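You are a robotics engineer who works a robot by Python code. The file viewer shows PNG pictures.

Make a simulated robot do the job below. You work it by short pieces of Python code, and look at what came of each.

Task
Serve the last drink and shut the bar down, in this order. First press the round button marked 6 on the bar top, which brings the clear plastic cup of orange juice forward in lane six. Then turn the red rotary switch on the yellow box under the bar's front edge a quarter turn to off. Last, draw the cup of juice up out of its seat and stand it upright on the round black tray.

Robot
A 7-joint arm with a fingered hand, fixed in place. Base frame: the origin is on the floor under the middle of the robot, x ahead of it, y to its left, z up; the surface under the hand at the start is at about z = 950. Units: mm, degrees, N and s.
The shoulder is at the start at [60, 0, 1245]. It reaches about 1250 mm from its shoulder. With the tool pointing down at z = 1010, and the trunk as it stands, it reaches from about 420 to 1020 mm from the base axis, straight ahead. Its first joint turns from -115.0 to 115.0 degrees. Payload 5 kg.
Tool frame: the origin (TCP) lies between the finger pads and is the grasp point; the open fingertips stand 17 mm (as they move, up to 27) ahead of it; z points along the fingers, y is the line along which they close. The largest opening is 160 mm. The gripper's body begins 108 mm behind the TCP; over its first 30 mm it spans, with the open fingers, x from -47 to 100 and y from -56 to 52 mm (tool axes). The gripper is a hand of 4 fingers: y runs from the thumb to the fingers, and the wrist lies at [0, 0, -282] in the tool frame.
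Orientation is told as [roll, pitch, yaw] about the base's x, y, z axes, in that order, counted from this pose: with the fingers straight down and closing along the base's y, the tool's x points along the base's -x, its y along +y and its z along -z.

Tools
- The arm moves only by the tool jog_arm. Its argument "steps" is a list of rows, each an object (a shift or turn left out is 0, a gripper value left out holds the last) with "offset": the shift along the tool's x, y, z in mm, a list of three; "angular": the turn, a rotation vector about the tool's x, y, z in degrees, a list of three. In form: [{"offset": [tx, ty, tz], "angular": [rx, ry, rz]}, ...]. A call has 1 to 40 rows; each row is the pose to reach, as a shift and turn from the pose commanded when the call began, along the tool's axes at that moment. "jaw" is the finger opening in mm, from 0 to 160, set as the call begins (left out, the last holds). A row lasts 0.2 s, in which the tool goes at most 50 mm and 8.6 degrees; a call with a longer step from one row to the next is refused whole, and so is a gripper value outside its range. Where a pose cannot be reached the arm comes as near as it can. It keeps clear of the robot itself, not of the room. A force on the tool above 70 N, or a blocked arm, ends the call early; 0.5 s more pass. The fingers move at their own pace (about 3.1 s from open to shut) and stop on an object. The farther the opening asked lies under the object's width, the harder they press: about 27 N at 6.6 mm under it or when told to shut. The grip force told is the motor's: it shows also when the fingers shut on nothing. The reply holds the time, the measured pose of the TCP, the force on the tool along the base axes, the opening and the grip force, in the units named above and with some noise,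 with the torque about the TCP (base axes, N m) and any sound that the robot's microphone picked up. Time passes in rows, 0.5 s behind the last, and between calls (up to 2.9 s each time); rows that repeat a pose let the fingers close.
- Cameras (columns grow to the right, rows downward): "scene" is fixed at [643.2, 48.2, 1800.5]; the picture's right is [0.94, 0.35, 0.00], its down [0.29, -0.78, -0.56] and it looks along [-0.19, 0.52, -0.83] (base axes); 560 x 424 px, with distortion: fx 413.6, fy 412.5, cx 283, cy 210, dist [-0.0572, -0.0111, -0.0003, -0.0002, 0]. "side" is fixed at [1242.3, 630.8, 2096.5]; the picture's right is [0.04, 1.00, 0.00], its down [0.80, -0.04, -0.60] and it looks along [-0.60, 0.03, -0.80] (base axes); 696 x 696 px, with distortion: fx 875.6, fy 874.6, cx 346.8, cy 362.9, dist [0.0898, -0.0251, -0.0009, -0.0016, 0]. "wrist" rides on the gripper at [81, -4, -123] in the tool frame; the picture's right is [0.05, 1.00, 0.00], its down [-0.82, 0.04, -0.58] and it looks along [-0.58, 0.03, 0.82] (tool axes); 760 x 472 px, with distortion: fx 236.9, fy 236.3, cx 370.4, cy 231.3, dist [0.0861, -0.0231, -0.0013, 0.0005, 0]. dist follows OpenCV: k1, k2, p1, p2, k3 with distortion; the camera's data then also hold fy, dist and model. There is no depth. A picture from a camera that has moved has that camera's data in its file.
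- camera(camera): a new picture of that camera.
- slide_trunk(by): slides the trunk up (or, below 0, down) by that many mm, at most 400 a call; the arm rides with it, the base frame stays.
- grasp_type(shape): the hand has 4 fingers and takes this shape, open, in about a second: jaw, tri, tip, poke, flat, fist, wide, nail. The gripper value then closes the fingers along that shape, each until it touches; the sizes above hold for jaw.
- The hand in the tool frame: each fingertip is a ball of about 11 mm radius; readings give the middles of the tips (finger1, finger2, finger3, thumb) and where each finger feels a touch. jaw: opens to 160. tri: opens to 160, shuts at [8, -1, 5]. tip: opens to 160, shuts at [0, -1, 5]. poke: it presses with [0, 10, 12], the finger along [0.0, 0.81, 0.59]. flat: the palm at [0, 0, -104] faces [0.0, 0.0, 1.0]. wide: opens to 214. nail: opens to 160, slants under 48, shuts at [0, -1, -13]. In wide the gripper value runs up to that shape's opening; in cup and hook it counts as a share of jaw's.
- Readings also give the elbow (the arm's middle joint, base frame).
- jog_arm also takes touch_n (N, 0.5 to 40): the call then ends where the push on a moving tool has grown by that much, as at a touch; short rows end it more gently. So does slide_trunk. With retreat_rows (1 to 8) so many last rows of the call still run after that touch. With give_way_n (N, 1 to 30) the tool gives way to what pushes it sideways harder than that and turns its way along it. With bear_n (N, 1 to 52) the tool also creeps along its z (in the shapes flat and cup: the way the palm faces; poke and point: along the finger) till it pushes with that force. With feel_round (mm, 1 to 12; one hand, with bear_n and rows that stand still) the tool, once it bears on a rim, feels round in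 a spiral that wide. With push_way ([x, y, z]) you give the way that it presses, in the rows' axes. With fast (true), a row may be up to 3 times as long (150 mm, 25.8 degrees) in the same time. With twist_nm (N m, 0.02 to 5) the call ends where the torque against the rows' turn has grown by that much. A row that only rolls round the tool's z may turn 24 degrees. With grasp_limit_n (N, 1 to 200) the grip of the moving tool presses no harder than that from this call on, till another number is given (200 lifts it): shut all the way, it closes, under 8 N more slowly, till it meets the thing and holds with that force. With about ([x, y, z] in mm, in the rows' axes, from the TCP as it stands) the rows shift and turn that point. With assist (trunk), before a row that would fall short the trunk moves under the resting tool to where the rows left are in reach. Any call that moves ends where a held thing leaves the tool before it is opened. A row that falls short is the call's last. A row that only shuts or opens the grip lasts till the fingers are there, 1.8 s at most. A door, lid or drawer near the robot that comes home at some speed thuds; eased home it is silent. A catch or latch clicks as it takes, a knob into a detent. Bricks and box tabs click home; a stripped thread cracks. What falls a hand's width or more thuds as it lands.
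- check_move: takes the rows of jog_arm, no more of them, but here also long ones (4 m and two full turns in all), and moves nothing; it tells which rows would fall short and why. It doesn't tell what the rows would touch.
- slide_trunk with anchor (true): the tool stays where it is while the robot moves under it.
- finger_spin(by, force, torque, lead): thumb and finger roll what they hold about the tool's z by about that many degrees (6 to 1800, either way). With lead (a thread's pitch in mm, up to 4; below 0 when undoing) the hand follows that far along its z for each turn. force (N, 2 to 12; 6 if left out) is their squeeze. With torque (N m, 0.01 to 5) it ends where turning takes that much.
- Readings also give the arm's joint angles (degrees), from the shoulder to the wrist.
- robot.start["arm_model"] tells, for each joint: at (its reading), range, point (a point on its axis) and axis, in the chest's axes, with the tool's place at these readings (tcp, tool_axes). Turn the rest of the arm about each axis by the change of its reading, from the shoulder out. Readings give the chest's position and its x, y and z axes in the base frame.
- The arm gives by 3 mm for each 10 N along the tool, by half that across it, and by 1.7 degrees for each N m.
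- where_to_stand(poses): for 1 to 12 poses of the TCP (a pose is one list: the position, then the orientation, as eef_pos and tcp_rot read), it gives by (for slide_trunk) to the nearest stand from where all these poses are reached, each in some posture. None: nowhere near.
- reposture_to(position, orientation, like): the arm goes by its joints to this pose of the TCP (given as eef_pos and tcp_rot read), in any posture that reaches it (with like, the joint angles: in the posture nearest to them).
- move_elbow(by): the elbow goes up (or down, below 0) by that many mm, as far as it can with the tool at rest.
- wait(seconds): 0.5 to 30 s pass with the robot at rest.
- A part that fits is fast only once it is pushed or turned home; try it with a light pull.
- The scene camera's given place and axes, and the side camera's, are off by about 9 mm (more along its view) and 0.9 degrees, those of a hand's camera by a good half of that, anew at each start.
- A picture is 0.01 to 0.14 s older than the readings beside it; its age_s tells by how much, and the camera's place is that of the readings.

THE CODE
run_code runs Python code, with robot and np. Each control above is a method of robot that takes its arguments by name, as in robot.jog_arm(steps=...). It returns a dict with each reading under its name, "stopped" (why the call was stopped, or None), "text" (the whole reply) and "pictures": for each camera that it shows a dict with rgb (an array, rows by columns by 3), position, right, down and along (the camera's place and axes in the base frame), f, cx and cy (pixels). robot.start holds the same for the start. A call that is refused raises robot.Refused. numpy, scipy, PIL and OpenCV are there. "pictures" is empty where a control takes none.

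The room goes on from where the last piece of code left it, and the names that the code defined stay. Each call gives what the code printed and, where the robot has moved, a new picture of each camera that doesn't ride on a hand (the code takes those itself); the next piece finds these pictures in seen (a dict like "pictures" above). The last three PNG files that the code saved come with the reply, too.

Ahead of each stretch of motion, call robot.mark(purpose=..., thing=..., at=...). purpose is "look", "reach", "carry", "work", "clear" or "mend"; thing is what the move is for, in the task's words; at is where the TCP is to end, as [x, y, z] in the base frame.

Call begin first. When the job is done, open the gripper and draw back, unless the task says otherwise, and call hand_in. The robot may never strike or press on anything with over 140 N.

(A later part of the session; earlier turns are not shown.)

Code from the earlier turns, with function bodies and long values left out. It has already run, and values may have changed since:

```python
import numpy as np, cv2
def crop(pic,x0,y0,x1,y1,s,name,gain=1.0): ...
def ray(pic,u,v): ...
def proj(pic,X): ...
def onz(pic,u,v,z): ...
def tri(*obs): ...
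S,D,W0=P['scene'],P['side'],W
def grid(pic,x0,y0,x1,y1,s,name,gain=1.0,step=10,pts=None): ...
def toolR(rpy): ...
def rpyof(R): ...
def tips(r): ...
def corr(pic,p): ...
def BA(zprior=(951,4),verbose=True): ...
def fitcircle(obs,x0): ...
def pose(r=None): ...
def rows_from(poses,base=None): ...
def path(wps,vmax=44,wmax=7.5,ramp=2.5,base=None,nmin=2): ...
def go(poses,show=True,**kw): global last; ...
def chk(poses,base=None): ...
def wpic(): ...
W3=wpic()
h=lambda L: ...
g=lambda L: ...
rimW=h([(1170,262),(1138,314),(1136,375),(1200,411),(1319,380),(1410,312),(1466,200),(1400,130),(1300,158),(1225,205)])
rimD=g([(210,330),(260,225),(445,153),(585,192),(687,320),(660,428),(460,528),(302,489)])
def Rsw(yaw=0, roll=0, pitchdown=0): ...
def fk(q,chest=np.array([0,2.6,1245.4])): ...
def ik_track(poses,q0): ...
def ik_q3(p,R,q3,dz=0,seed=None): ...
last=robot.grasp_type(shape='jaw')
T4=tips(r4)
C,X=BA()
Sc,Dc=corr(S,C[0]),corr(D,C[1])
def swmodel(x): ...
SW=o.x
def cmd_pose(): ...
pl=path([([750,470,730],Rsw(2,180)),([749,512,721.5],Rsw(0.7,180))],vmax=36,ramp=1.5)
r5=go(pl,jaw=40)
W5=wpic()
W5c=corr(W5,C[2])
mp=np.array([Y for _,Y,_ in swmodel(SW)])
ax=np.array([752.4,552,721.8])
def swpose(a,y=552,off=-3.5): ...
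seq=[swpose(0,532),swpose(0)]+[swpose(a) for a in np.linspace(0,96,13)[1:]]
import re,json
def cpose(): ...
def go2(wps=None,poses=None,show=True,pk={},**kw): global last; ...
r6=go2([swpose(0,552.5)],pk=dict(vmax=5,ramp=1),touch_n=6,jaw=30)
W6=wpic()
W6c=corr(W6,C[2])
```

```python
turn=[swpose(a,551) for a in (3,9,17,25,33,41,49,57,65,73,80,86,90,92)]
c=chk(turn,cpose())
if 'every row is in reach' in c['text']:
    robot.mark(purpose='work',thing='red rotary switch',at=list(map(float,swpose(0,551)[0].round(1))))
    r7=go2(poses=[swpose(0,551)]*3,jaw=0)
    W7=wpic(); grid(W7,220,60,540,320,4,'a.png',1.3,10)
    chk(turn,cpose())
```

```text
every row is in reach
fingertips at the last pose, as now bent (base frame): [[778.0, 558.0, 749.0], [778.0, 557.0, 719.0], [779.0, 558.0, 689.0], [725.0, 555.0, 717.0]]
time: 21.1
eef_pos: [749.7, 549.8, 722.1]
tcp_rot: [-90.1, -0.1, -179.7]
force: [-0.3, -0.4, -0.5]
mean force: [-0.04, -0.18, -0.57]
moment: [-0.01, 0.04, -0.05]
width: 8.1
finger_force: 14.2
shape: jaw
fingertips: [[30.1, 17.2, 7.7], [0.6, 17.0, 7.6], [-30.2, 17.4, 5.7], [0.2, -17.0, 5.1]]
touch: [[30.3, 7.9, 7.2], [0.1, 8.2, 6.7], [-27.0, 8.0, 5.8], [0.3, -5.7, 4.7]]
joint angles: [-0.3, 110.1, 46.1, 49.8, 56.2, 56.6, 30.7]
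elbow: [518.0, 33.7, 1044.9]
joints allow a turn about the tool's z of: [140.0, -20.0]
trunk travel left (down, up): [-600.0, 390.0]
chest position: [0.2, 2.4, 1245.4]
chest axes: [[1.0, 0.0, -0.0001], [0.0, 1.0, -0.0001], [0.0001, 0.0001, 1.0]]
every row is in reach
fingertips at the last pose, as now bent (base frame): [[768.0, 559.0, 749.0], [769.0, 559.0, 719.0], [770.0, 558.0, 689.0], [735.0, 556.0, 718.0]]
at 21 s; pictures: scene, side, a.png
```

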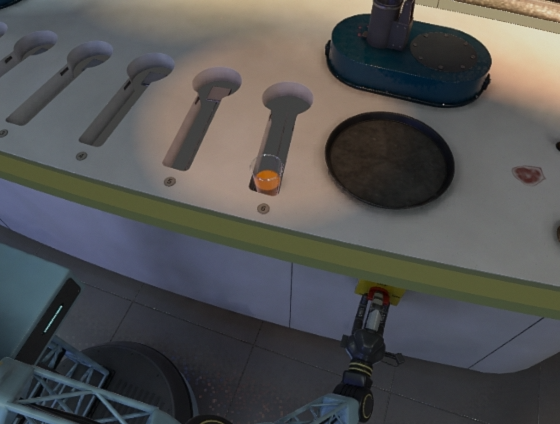

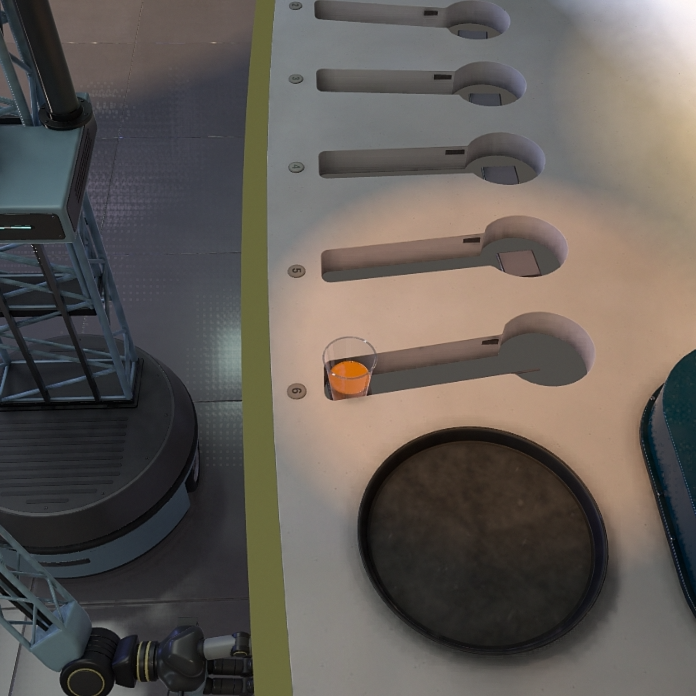

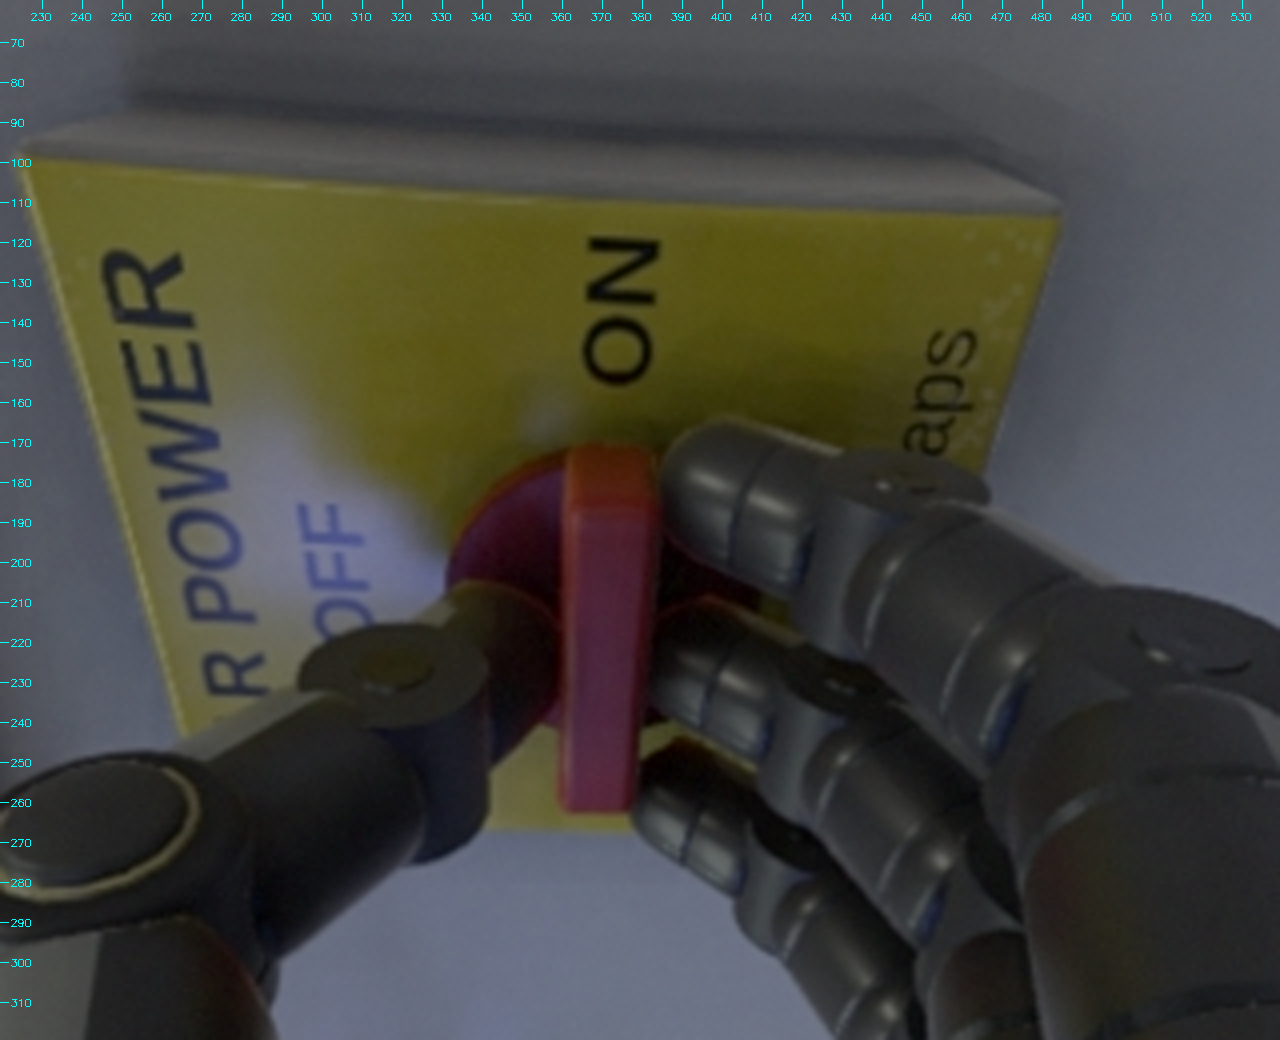

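```python
robot.mark(purpose='work',thing='red rotary switch',at=list(map(float,turn[-1][0].round(1))))
r8=go2(poses=turn,twist_nm=1.6)
W8=wpic(); grid(W8,200,40,540,320,4,'a.png',1.3,10)
R8=pose()[1]; print('turned',np.degrees(np.arctan2(R8[2,0],R8[0,0])))
```

```text
time: 24.4
eef_pos: [751.3, 551.6, 719.8]
tcp_rot: [84.7, 88.2, -4.3]
force: [-4.1, 0.4, 2.7]
moment: [0.03, 0.35, -0.05]
width: 8.5
finger_force: 26.9
shape: jaw
fingertips: [[29.7, 15.4, 7.2], [0.4, 13.9, 5.3], [-29.9, 12.5, 5.6], [0.7, -16.8, 3.7]]
touch: [[29.4, 7.5, 8.0], [0.0, 6.0, 6.1], [-27.2, 4.4, 6.0], [0.1, -8.0, 4.7]]
joint angles: [-1.5, 110.2, 45.0, 47.7, 56.5, 58.0, -60.1]
elbow: [520.0, 43.0, 1047.1]
joints allow a turn about the tool's z of: [230.0, -10.0]
trunk travel left (down, up): [-600.0, 390.0]
chest position: [-1.3, 0.2, 1246.1]
chest axes: [[1.0, 0.0001, 0.0001], [-0.0001, 1.0, 0.0], [-0.0001, 0.0, 1.0]]
heard: click
turned 91.79493655943219
at 24 s; pictures: scene, side, a.png
```

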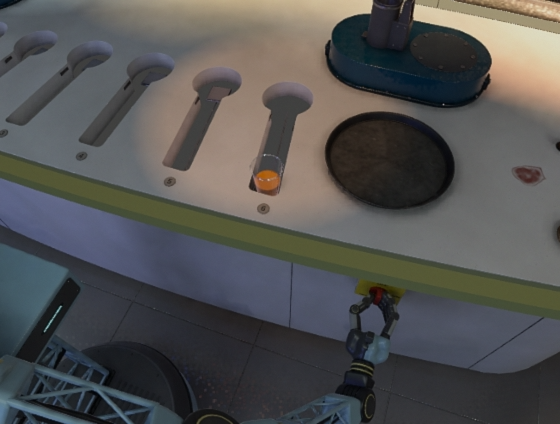

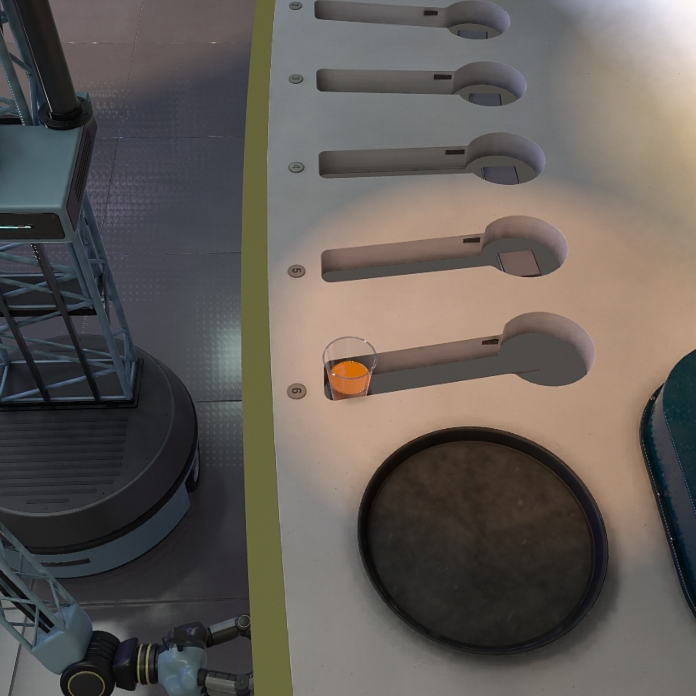

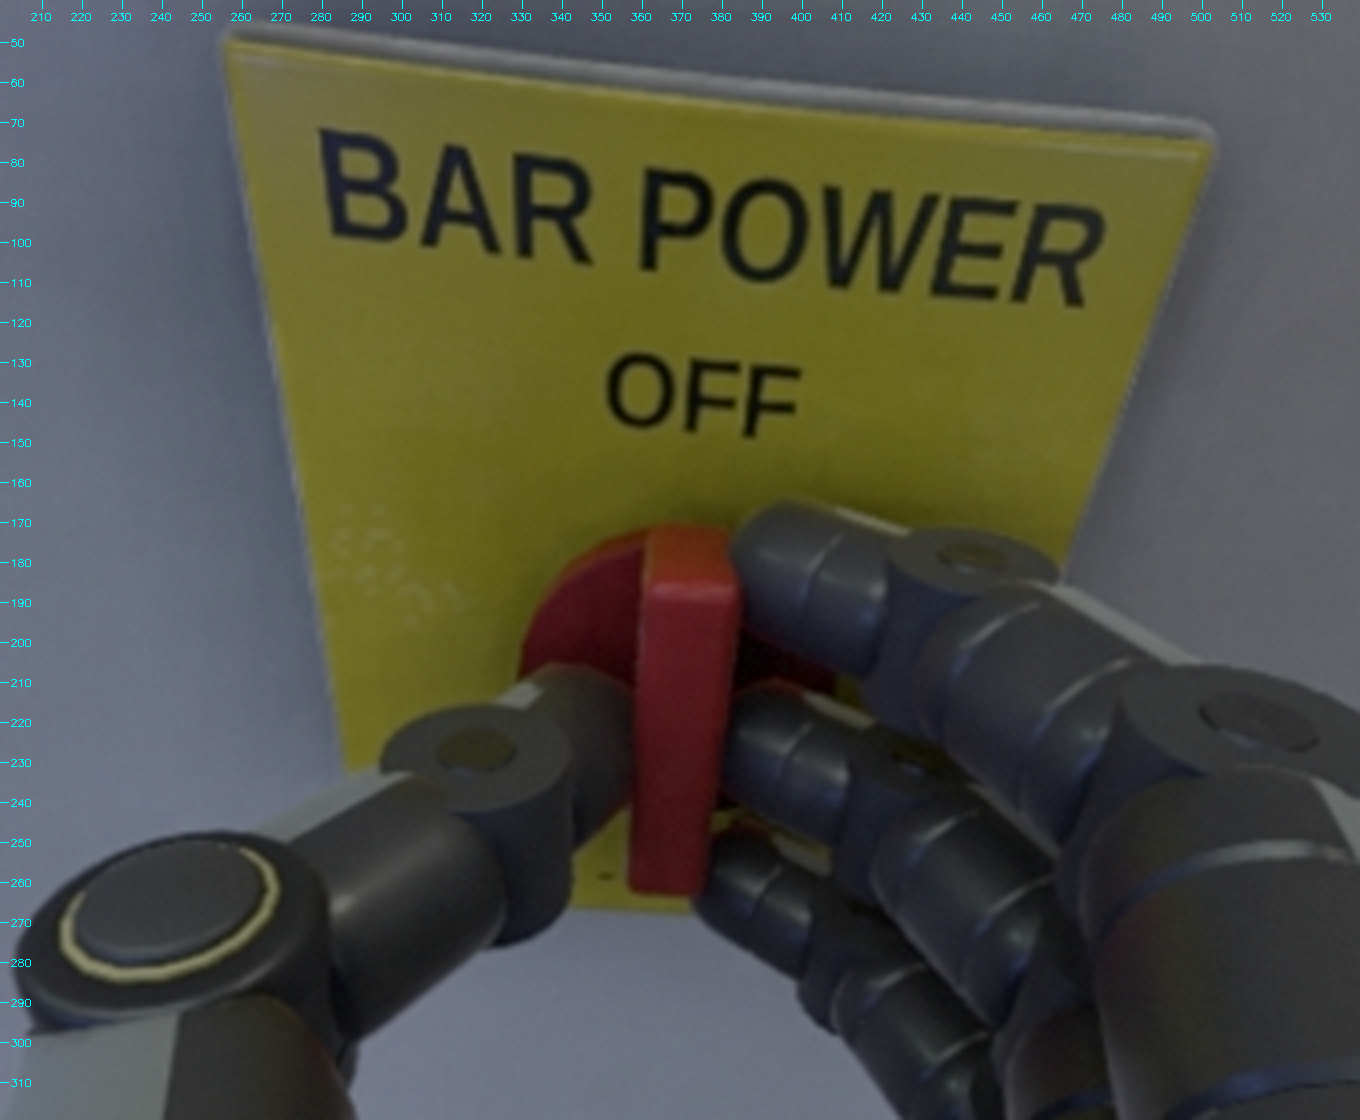

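```python
S8,D8=seen['scene'],seen['side']
grid(D,345,415,625,670,4,'a.png',1.6,10)
grid(S,315,100,465,220,7,'b.png',1.6,10)
# outer silhouette of the tray in both fixed pictures
def sil(pic,seed,thr):
    gimg=cv2.GaussianBlur(pic['rgb'].astype(np.float32).mean(2),(0,0),0.6)
    m=(gimg<thr).astype(np.uint8); n,l=cv2.connectedComponents(m)
    cs,_=cv2.findContours((l==l[seed[1],seed[0]]).astype(np.uint8),cv2.RETR_EXTERNAL,cv2.CHAIN_APPROX_NONE)
    return max(cs,key=len)[:,0].astype(float)
cD=sil(D,(361,527),70); cS=sil(S,(327,152),62)
print(len(cD),len(cS),cD.min(0),cD.max(0),cS.min(0),cS.max(0))
print('tray',fitcircle([(Sc,cS[::12]),(Dc,cD[::25])],[670,850,975,170]))
S8c=corr(S8,C[0])
grid(S8,240,140,300,205,12,'c.png',1.5,5,pts=proj(Sc,np.array([[385.3+42*np.cos(a),677+42*np.sin(a),1008.8] for a in np.linspace(0,6.28,12)])))
W3c=corr(W3,C[2]); print('rim',fitcircle([(W3c,rimW),(Dc,rimD)],[381,677,1007,42]))
```

```text
713 334 [357. 427.] [617. 666.] [325. 112.] [454. 212.]
tray (array([675.1, 857.9, 962.1, 179.8]), np.float64(8.2))
rim (array([ 385.6,  677.1, 1009.1,   41.7]), np.float64(0.7))
at 24 s; pictures: a.png, b.png, c.png
```

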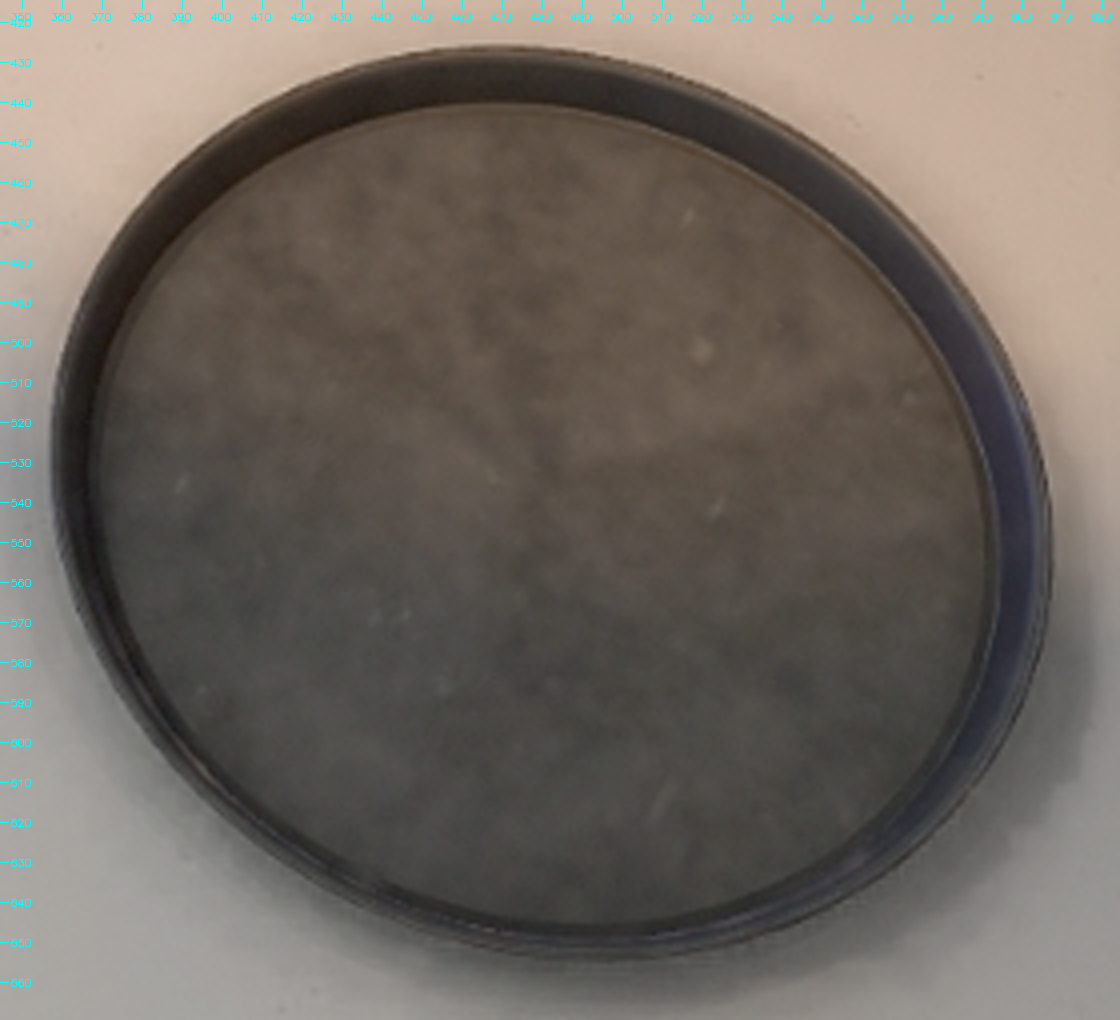

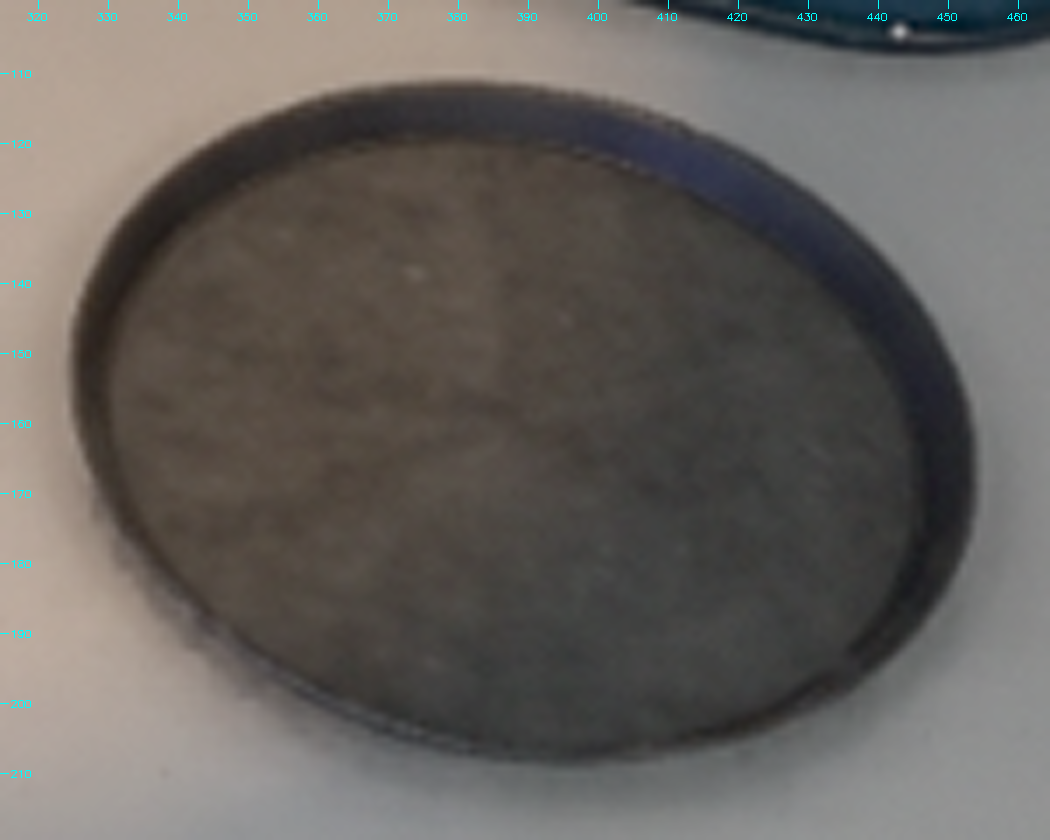

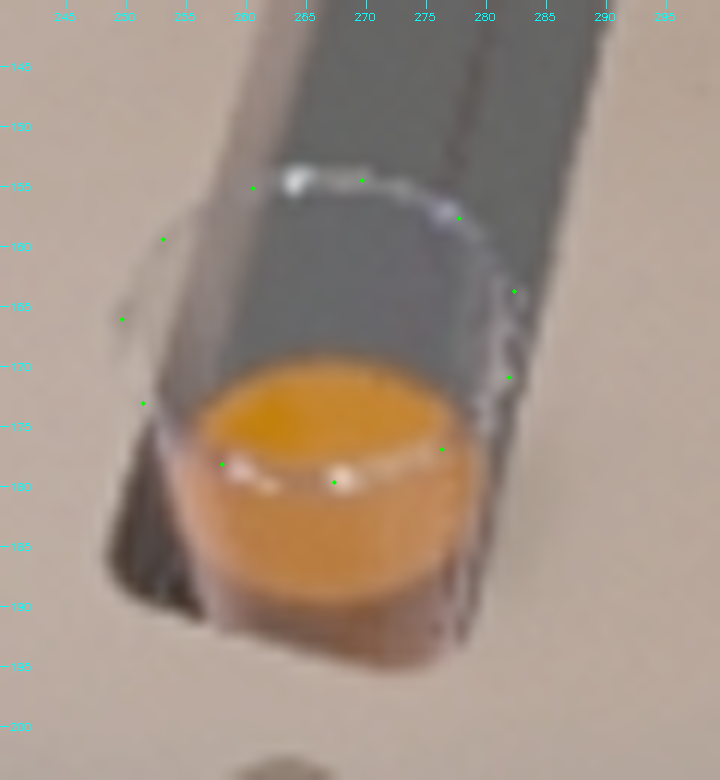

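```python
gD=lambda L:[(345+a/4-.5,415+b/4-.5) for a,b in L]; gS=lambda L:[(315+a/7-.5,100+b/7-.5) for a,b in L]
print('tray rim',fitcircle([(Dc,gD([(51,440),(490,45),(1052,560),(600,960),(200,163),(870,220)])),(Sc,gS([(71,360),(460,80),(976,475),(570,763),(860,250)]))],[670,850,975,170]))
print('tray floor',fitcircle([(Dc,gD([(93,440),(490,101),(997,550),(600,927)])),(Sc,gS([(106,390),(470,138),(922,500)]))],[670,850,955,160]))
print('spot',tri((Dc,*gD([(702,349)])[0]),(Sc,*gS([(416,273)])[0])))
def Rcup(az,t):
    az,t=np.radians([az,t])
    z=np.array([np.sin(t)*np.cos(az),np.sin(t)*np.sin(az),-np.cos(t)]); x=np.array([np.cos(t)*np.cos(az),np.cos(t)*np.sin(az),np.sin(t)])
    return np.c_[x,np.cross(z,x),z]
cupc=np.array([385.4,677.1,984.5])
for t in (15,20,25):
  for tp in ([665,850],[648,825],[635,810]):
    Rg=Rcup(62,t); Rp=Rcup(54,t)
    seq=[(np.array([750,430,740.]),Rcup(90,90)),(np.array([640,400,930.]),Rcup(78,60)),(np.array([430,600,1090.]),Rg),(cupc,Rg),(cupc+[0,0,110],Rg),(np.array([*tp,1085.]),Rp),(np.array([*tp,1035.]),Rp),(np.array([*tp,1035.])-Rp[:,2]*90,Rp)]
    w=np.array([*tp,1085.])-282*Rp[:,2]
    print(t,tp,round(np.linalg.norm(w-[60,0,1245])),robot.check_move(steps=rows_from(seq))['text'].split('\n')[0])
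```

```text
tray rim (array([673.7, 850.9, 972.4, 173.1]), np.float64(8.4))
tray floor (array([672.4, 851.7, 957.2, 159.2]), np.float64(0.8))
spot (array([620.7, 918.8, 955.7]), [0.2, 0.2])
15 [665, 850] 977 would fall short: row 6, 7, 8 (row 6: the arm is stretched; short by 17.0 mm and 0.0 degrees; another posture of the arm reaches the last pose; with assist the robot looks for a place from which the rows are in reach)
15 [648, 825] 947 every row is in reach
15 [635, 810] 927 every row is in reach
20 [665, 850] 953 every row is in reach
20 [648, 825] 923 every row is in reach
20 [635, 810] 903 every row is in reach
25 [665, 850] 929 every row is in reach
25 [648, 825] 899 every row is in reach
25 [635, 810] 879 every row is in reach
at 24 s; pictures: scene, side
```

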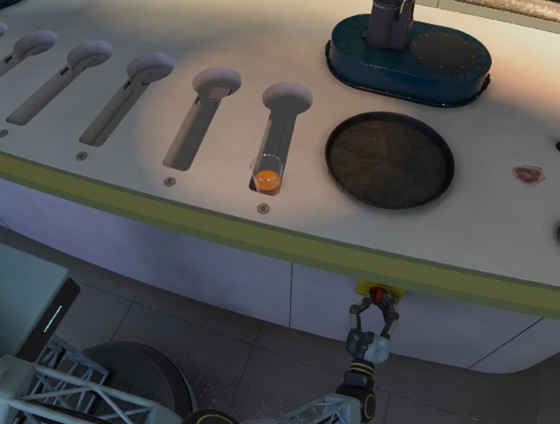

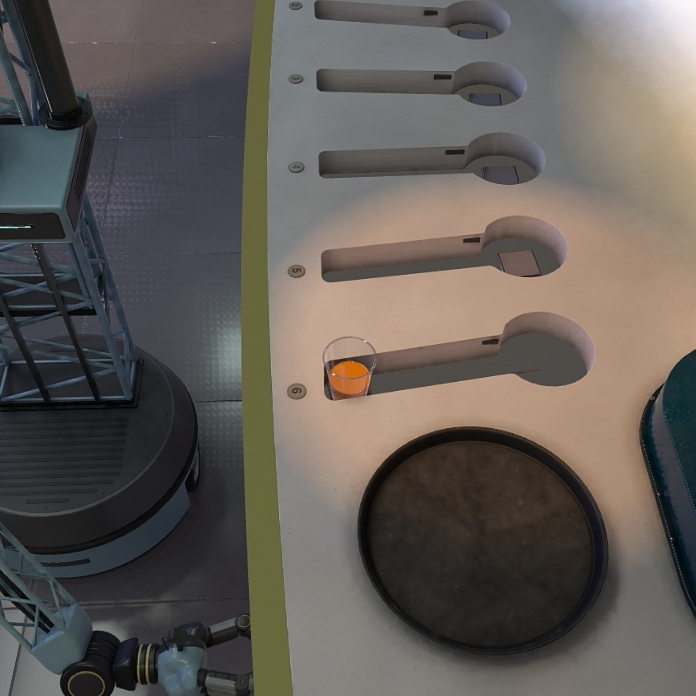

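```python
p0,Rn=cpose()
robot.mark(purpose='clear',thing='red rotary switch',at=[745,440,742])
pl=[(p0,Rn),(p0+[0,-3,0],Rn)]+path([(p0+[0,-45,1],Rn),([745,440,742],Rcup(89,87))],base=(p0+[0,-3,0],Rn),vmax=36,ramp=2)
r9=go2(poses=pl,jaw=70)
W9=wpic(); W9c=corr(W9,C[2])
c0=np.array([752.3,579-32,721.6])
hp=[c0+[a,0,b] for a in(-6.2,6.2) for b in(-28.7,28.7)]
grid(W9,270,50,480,260,5,'a.png',1.3,10,pts=proj(W9c,np.array(hp)))
```

```text
time: 28.5
eef_pos: [744.5, 441.1, 741.8]
tcp_rot: [0.1, 87.0, -91.3]
force: [0.7, -0.1, -0.2]
moment: [0.0, -0.03, 0.0]
width: 69.7
finger_force: 0.0
shape: jaw
fingertips: [[29.7, 45.5, 6.6], [0.7, 44.7, 6.5], [-29.6, 45.7, 5.9], [0.4, -48.2, 3.7]]
joint angles: [12.4, 103.2, 42.2, 66.4, 55.6, 53.3, -64.1]
elbow: [531.4, -74.1, 1101.7]
joints allow a turn about the tool's z of: [240.0, -90.0]
trunk travel left (down, up): [-601.0, 389.0]
chest position: [-1.1, 0.3, 1246.1]
chest axes: [[1.0, 0.0001, -0.0001], [-0.0001, 1.0, 0.0], [0.0001, 0.0, 1.0]]
at 29 s; pictures: scene, side, a.png
```

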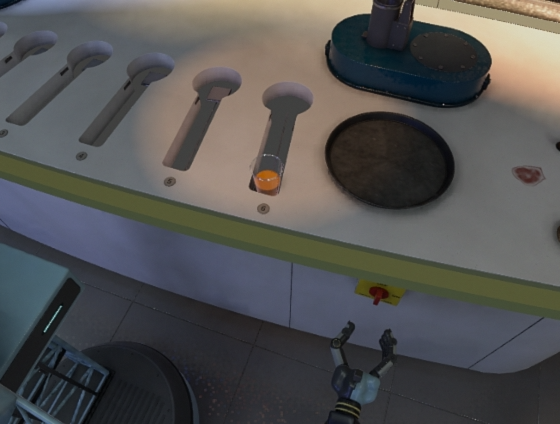

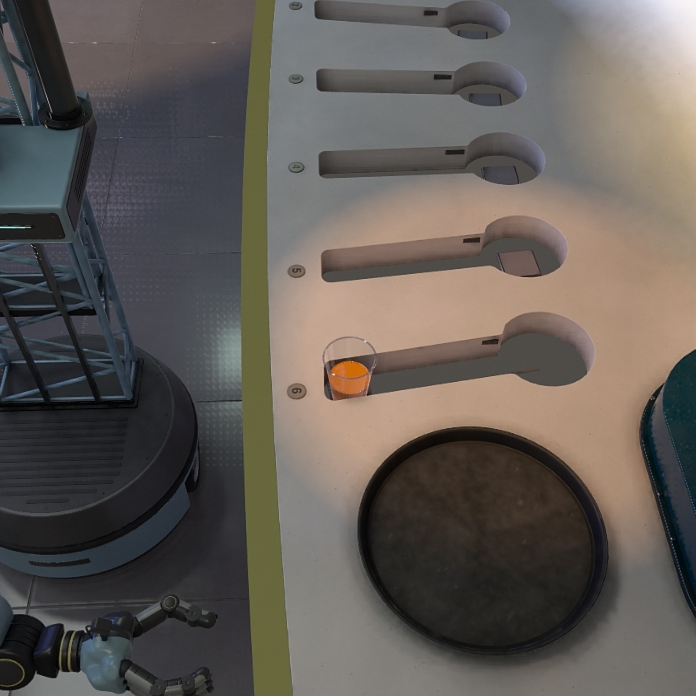

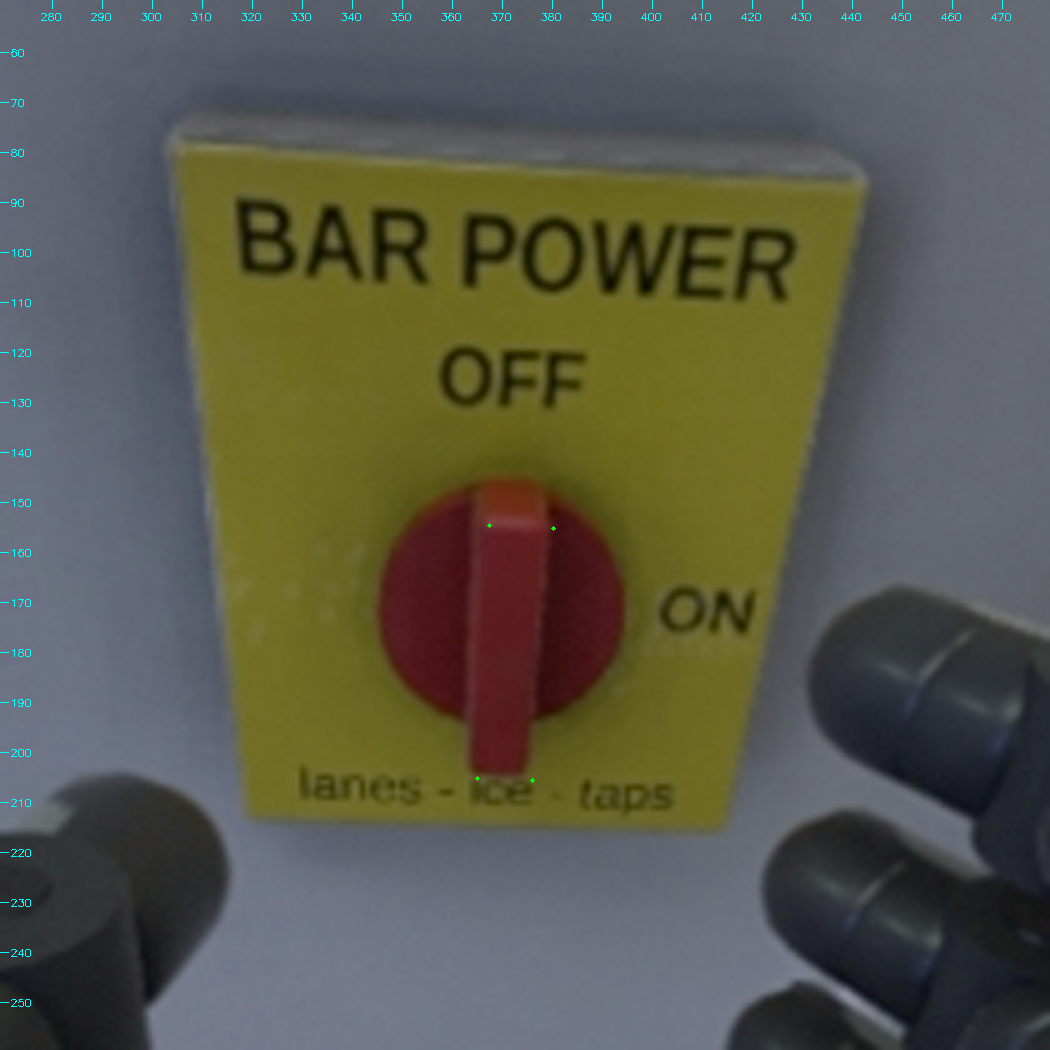

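```python
Rg=Rcup(60,20)
tcp_g=cupc-Rg[:,2]*5.0
pre=tcp_g-Rg[:,2]*75
print(tcp_g,pre)
base=cpose()
pl=path([([680,425,890],Rcup(81,66)),([560,490,1040],Rcup(70,40)),([440,595,1080],Rcup(62,24)),(pre,Rg)],base=base,vmax=45,ramp=2)
hand=np.array([[30,80,19],[-30,80,19],[-41,70,8],[0,-82,17],[100,0,-123],[-47,56,-108],[-47,-56,-108]])
ok=True
for p,R in pl:
    H=p+hand@R.T
    edge=503+(H[:,0]-460)*0.08
    cl=np.maximum(edge-H[:,1],H[:,2]-952).min()
    dc=np.hypot(np.maximum(np.hypot(H[:,0]-385.4,H[:,1]-677)-43,0),np.maximum(H[:,2]-1010,0)).min()
    print(p.round(),round(cl),round(dc)); ok&=cl>35 and dc>20
c=chk(pl,base)
if ok and 'every row is in reach' in c['text']:
    robot.mark(purpose='reach',thing='cup of orange juice',at=list(map(float,tcp_g.round(1))))
    r10=go2(poses=pl,jaw=116)
    W10=wpic(); W10c=corr(W10,C[2])
    circ=lambda c,r,n=16: np.array([[c[0]+r*np.cos(a),c[1]+r*np.sin(a),c[2]] for a in np.linspace(0,2*np.pi,n,endpoint=False)])
    grid(W10,200,40,560,320,4,'a.png',1.2,10,pts=proj(W10c,circ([385.4,677.1,1009],41.7)))
```

```text
[384.54494964 675.61900934 989.1984631 ] [ 371.71919427  653.40414938 1059.67540966]
[741. 437. 752.] 62 309
[730. 431. 784.] 66 304
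[713. 426. 825.] 66 293
[694. 425. 865.] 64 278
[672. 426. 904.] 59 261
[649. 433. 942.] 47 239
[624. 447. 977.] 30 212
[ 598.  464. 1009.] 46 181
[ 568.  485. 1035.] 69 147
[ 535.  509. 1053.] 68 111
[ 503.  537. 1067.] 82 78
[ 471.  567. 1076.] 93 58
[ 438.  597. 1080.] 98 54
[ 404.  626. 1074.] 93 48
[ 380.  647. 1064.] 83 50
[ 372.  653. 1060.] 80 54
every row is in reach
fingertips at the last pose, as now bent (base frame): [[425.0, 657.0, 1064.0], [411.0, 632.0, 1054.0], [397.0, 608.0, 1044.0], [330.0, 678.0, 1056.0]]
at 29 s; pictures: scene, side
```

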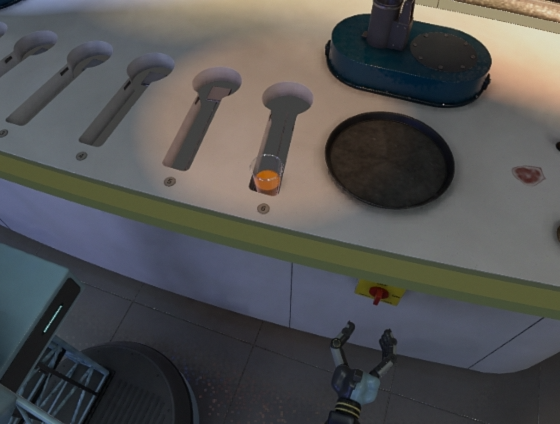

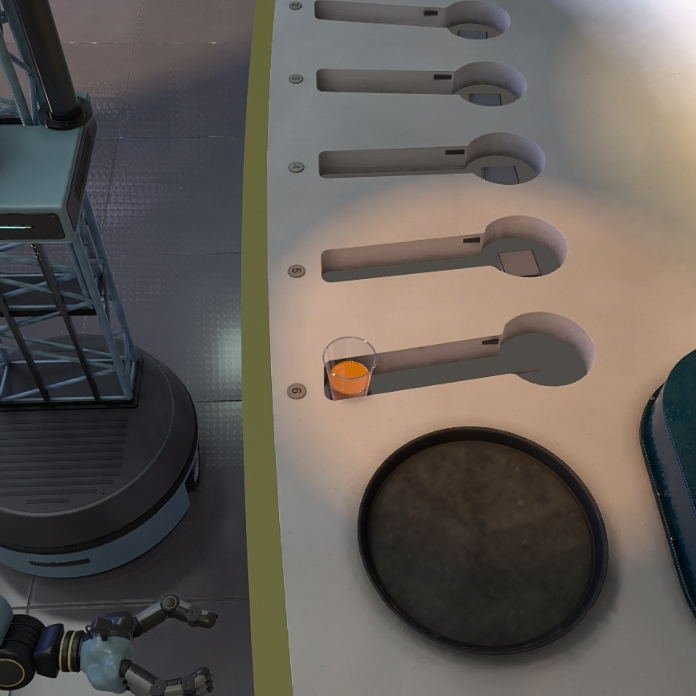

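```python
pl=path([([680,418,895],Rcup(81,66)),([565,475,1050],Rcup(70,40)),([440,592,1082],Rcup(62,24)),(pre,Rg)],base=base,vmax=45,ramp=2)
cls=[]
for p,R in pl:
    H=p+hand@R.T
    edge=503+(H[:,0]-460)*0.08
    cls.append(np.maximum(edge-H[:,1],H[:,2]-952).min())
print(len(pl),min(cls))
c=chk(pl,base)
circ=lambda c,r,n=16: np.array([[c[0]+r*np.cos(a),c[1]+r*np.sin(a),c[2]] for a in np.linspace(0,2*np.pi,n,endpoint=False)])
if min(cls)>35 and 'every row is in reach' in c['text']:
    robot.mark(purpose='reach',thing='cup of orange juice',at=list(map(float,tcp_g.round(1))))
    r10=go2(poses=pl,jaw=116)
    W10=wpic(); W10c=corr(W10,C[2])
    grid(W10,200,40,560,320,4,'a.png',1.2,10,pts=proj(W10c,circ([385.4,677.1,1009],41.7)))
```

```text
17 43.3562604974519
every row is in reach
fingertips at the last pose, as now bent (base frame): [[425.0, 657.0, 1064.0], [411.0, 632.0, 1054.0], [397.0, 608.0, 1044.0], [330.0, 678.0, 1056.0]]
time: 32.9
eef_pos: [371.0, 652.0, 1059.1]
tcp_rot: [0.0, 19.8, -119.8]
force: [0.4, -0.1, 0.5]
moment: [-0.03, 0.0, 0.03]
width: 113.8
finger_force: 0.1
shape: jaw
fingertips: [[29.2, 68.1, 6.3], [0.1, 67.5, 6.6], [-29.9, 68.0, 5.7], [-0.5, -70.7, 3.9]]
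joint angles: [-13.9, 67.4, 81.0, 108.5, 90.9, -65.3, -25.9]
elbow: [498.1, 153.8, 1430.9]
joints allow a turn about the tool's z of: [200.0, -140.0]
trunk travel left (down, up): [-601.0, 389.0]
chest position: [-0.4, -0.9, 1244.3]
chest axes: [[1.0, 0.0, 0.0], [0.0, 1.0, -0.0002], [0.0, 0.0002, 1.0]]
at 33 s; pictures: scene, side, a.png
```

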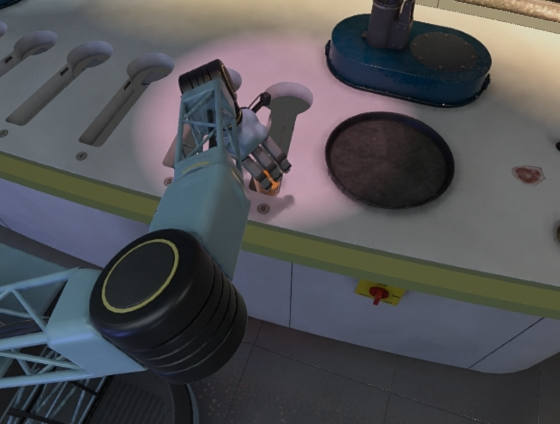

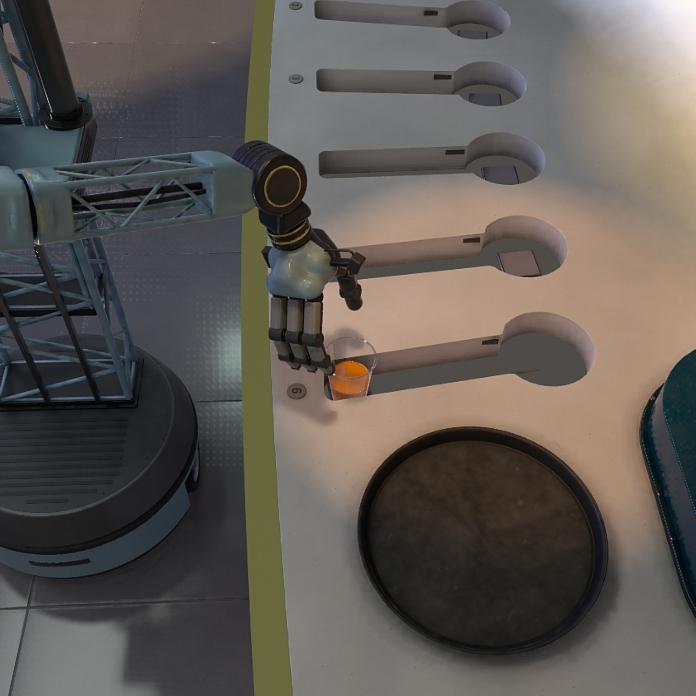

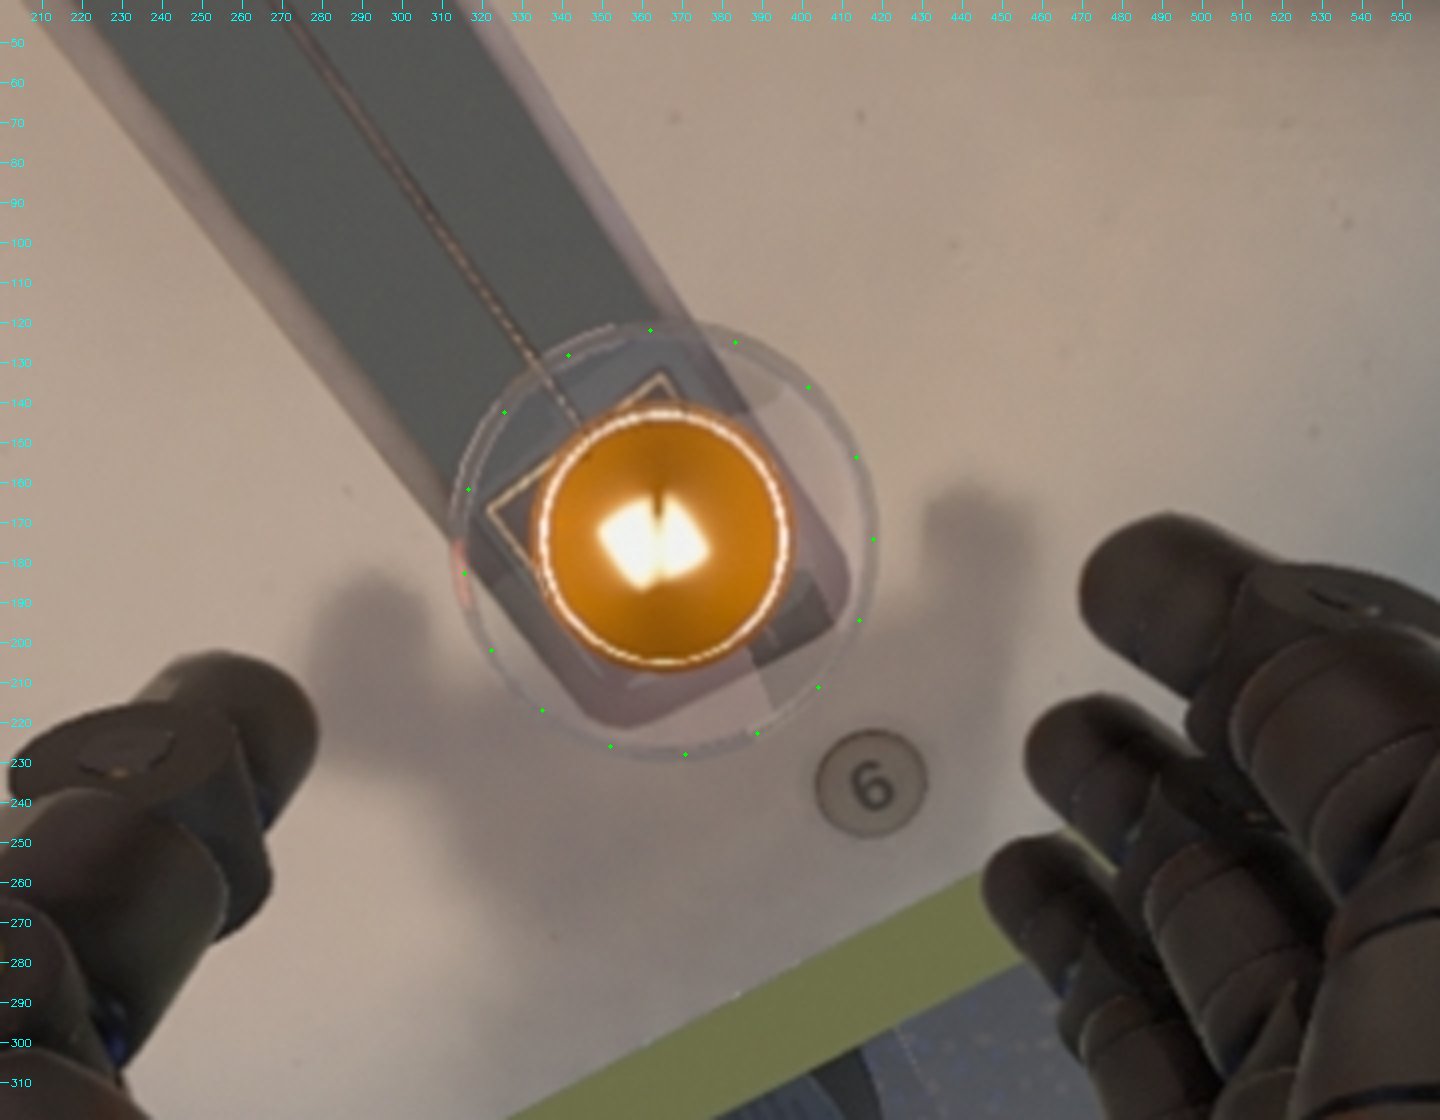

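```python
cupc=np.array([385.1,677.4,984.5])
tcp_g=cupc-Rg[:,2]*5.0+Rg[:,1]*1.0
base=cpose()
Rp=Rcup(54,20); place=np.array([651,824.])
seq=[(tcp_g,Rg),(tcp_g+[0,0,100],Rg),(np.array([520,750,1092.]),Rcup(57,20)),(np.array([*place,1070.]),Rp),(np.array([*place,1035.]),Rp),(np.array([*place,1045.])-Rp[:,2]*100,Rp)]
c=chk(seq,base)
if 'every row is in reach' in c['text']:
    robot.mark(purpose='reach',thing='cup of orange juice',at=list(map(float,tcp_g.round(1))))
    r11=go2([(tcp_g,Rg)],pk=dict(vmax=20,ramp=2),jaw=104)
    print(tips(r11).round(1))
    W11=wpic(); W11c=corr(W11,C[2])
    grid(W11,180,60,580,380,3,'a.png',1.2,10,pts=proj(W11c,circ([385.1,677.4,1009],41.7)))
```

```text
every row is in reach
fingertips at the last pose, as now bent (base frame): [[704.0, 781.0, 1144.0], [687.0, 758.0, 1134.0], [671.0, 735.0, 1123.0], [574.0, 839.0, 1135.0]]
time: 34.4
eef_pos: [384.0, 677.1, 988.6]
tcp_rot: [-0.1, 19.8, -119.7]
force: [0.5, 0.3, 0.9]
moment: [-0.02, 0.0, 0.02]
width: 102.7
finger_force: 0.0
shape: jaw
fingertips: [[30.4, 61.8, 6.4], [-0.6, 61.5, 6.3], [-29.6, 62.6, 7.6], [-0.1, -65.0, 5.7]]
joint angles: [-17.2, 72.2, 75.5, 104.8, 85.5, -62.2, -25.4]
elbow: [501.9, 180.4, 1382.4]
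joints allow a turn about the tool's z of: [200.0, -140.0]
trunk travel left (down, up): [-601.0, 389.0]
chest position: [-0.4, -0.8, 1243.8]
chest axes: [[1.0, 0.0, -0.0001], [0.0, 1.0, -0.0004], [0.0001, 0.0004, 1.0]]
[[452.9 673.2 992.8]
 [438.2 648.  982.4]
 [425.9 624.2 971.3]
 [328.4 710.9 983.3]]
at 34 s; pictures: scene, side, a.png
```

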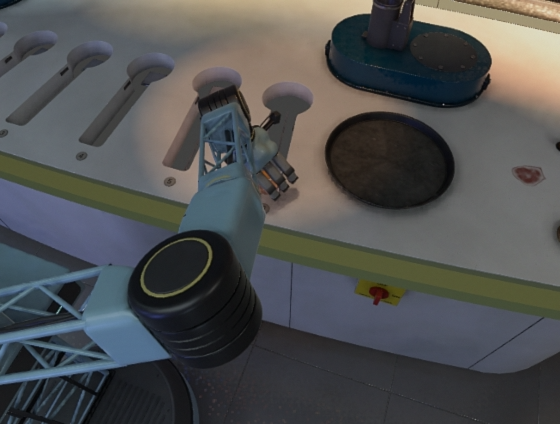

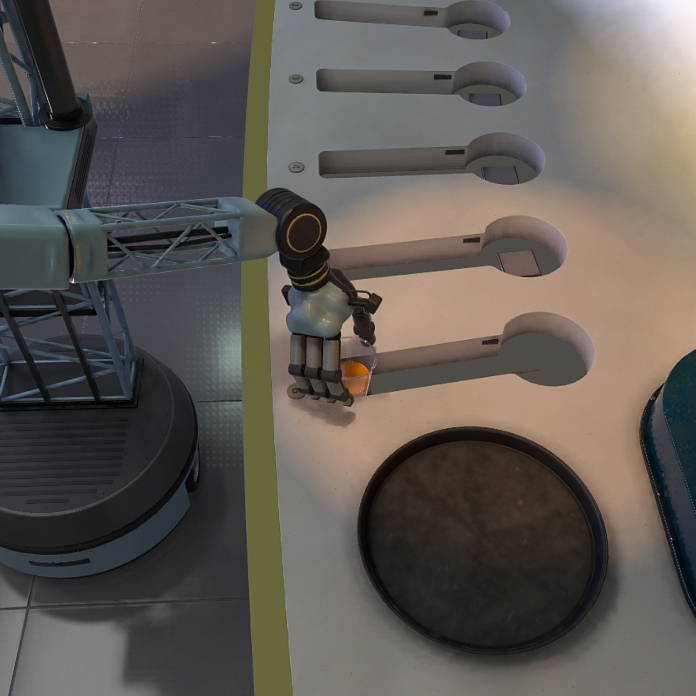

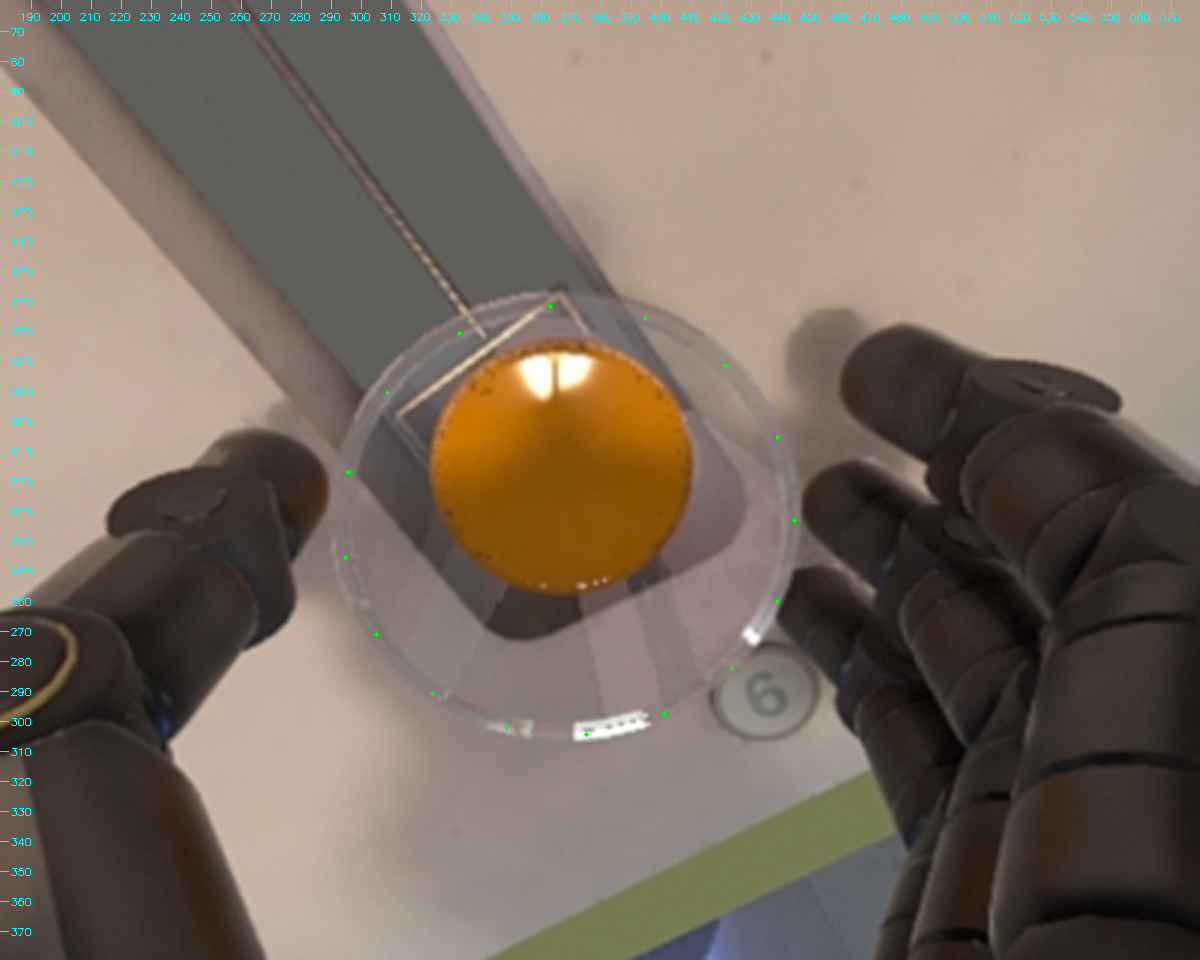

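```python
robot.mark(purpose='reach',thing='cup of orange juice',at=list(map(float,tcp_g.round(1))))
last=r12=robot.jog_arm(steps=[{'offset':[0,0,0]}],jaw=0,grasp_limit_n=7.5)
print(last['text']); print(tips(last).round(1))
W12=wpic(); W12c=corr(W12,C[2])
grid(W12,180,60,580,380,3,'a.png',1.2,10,pts=proj(W12c,circ([385.1,677.4,1009],41.7)))
```

```text
time: 36.6
eef_pos: [384.0, 676.9, 988.7]
tcp_rot: [0.0, 19.9, -119.7]
force: [0.1, 0.5, -0.7]
mean force: [-0.09, -0.09, 0.0]
moment: [0.0, 0.03, -0.04]
width: 67.4
finger_force: 0.1
shape: jaw
fingertips: [[29.7, 35.9, 7.4], [-0.4, 45.2, 6.9], [-29.7, 35.9, 6.5], [0.3, -51.9, 5.2]]
touch: [-, [-1.1, 35.0, 5.0], -, -]
joint angles: [-17.2, 72.2, 75.5, 104.9, 85.4, -62.2, -25.3]
elbow: [503.8, 181.8, 1389.9]
joints allow a turn about the tool's z of: [200.0, -140.0]
trunk travel left (down, up): [-601.0, 389.0]
chest position: [-0.4, -0.8, 1243.8]
chest axes: [[1.0, 0.0, -0.0001], [0.0, 1.0, -0.0003], [0.0001, 0.0003, 1.0]]
[[430.3 685.6 991.9]
 [424.2 656.2 982.1]
 [402.4 636.8 972.5]
 [339.9 704.4 983.9]]
at 37 s; pictures: scene, side, a.png
```

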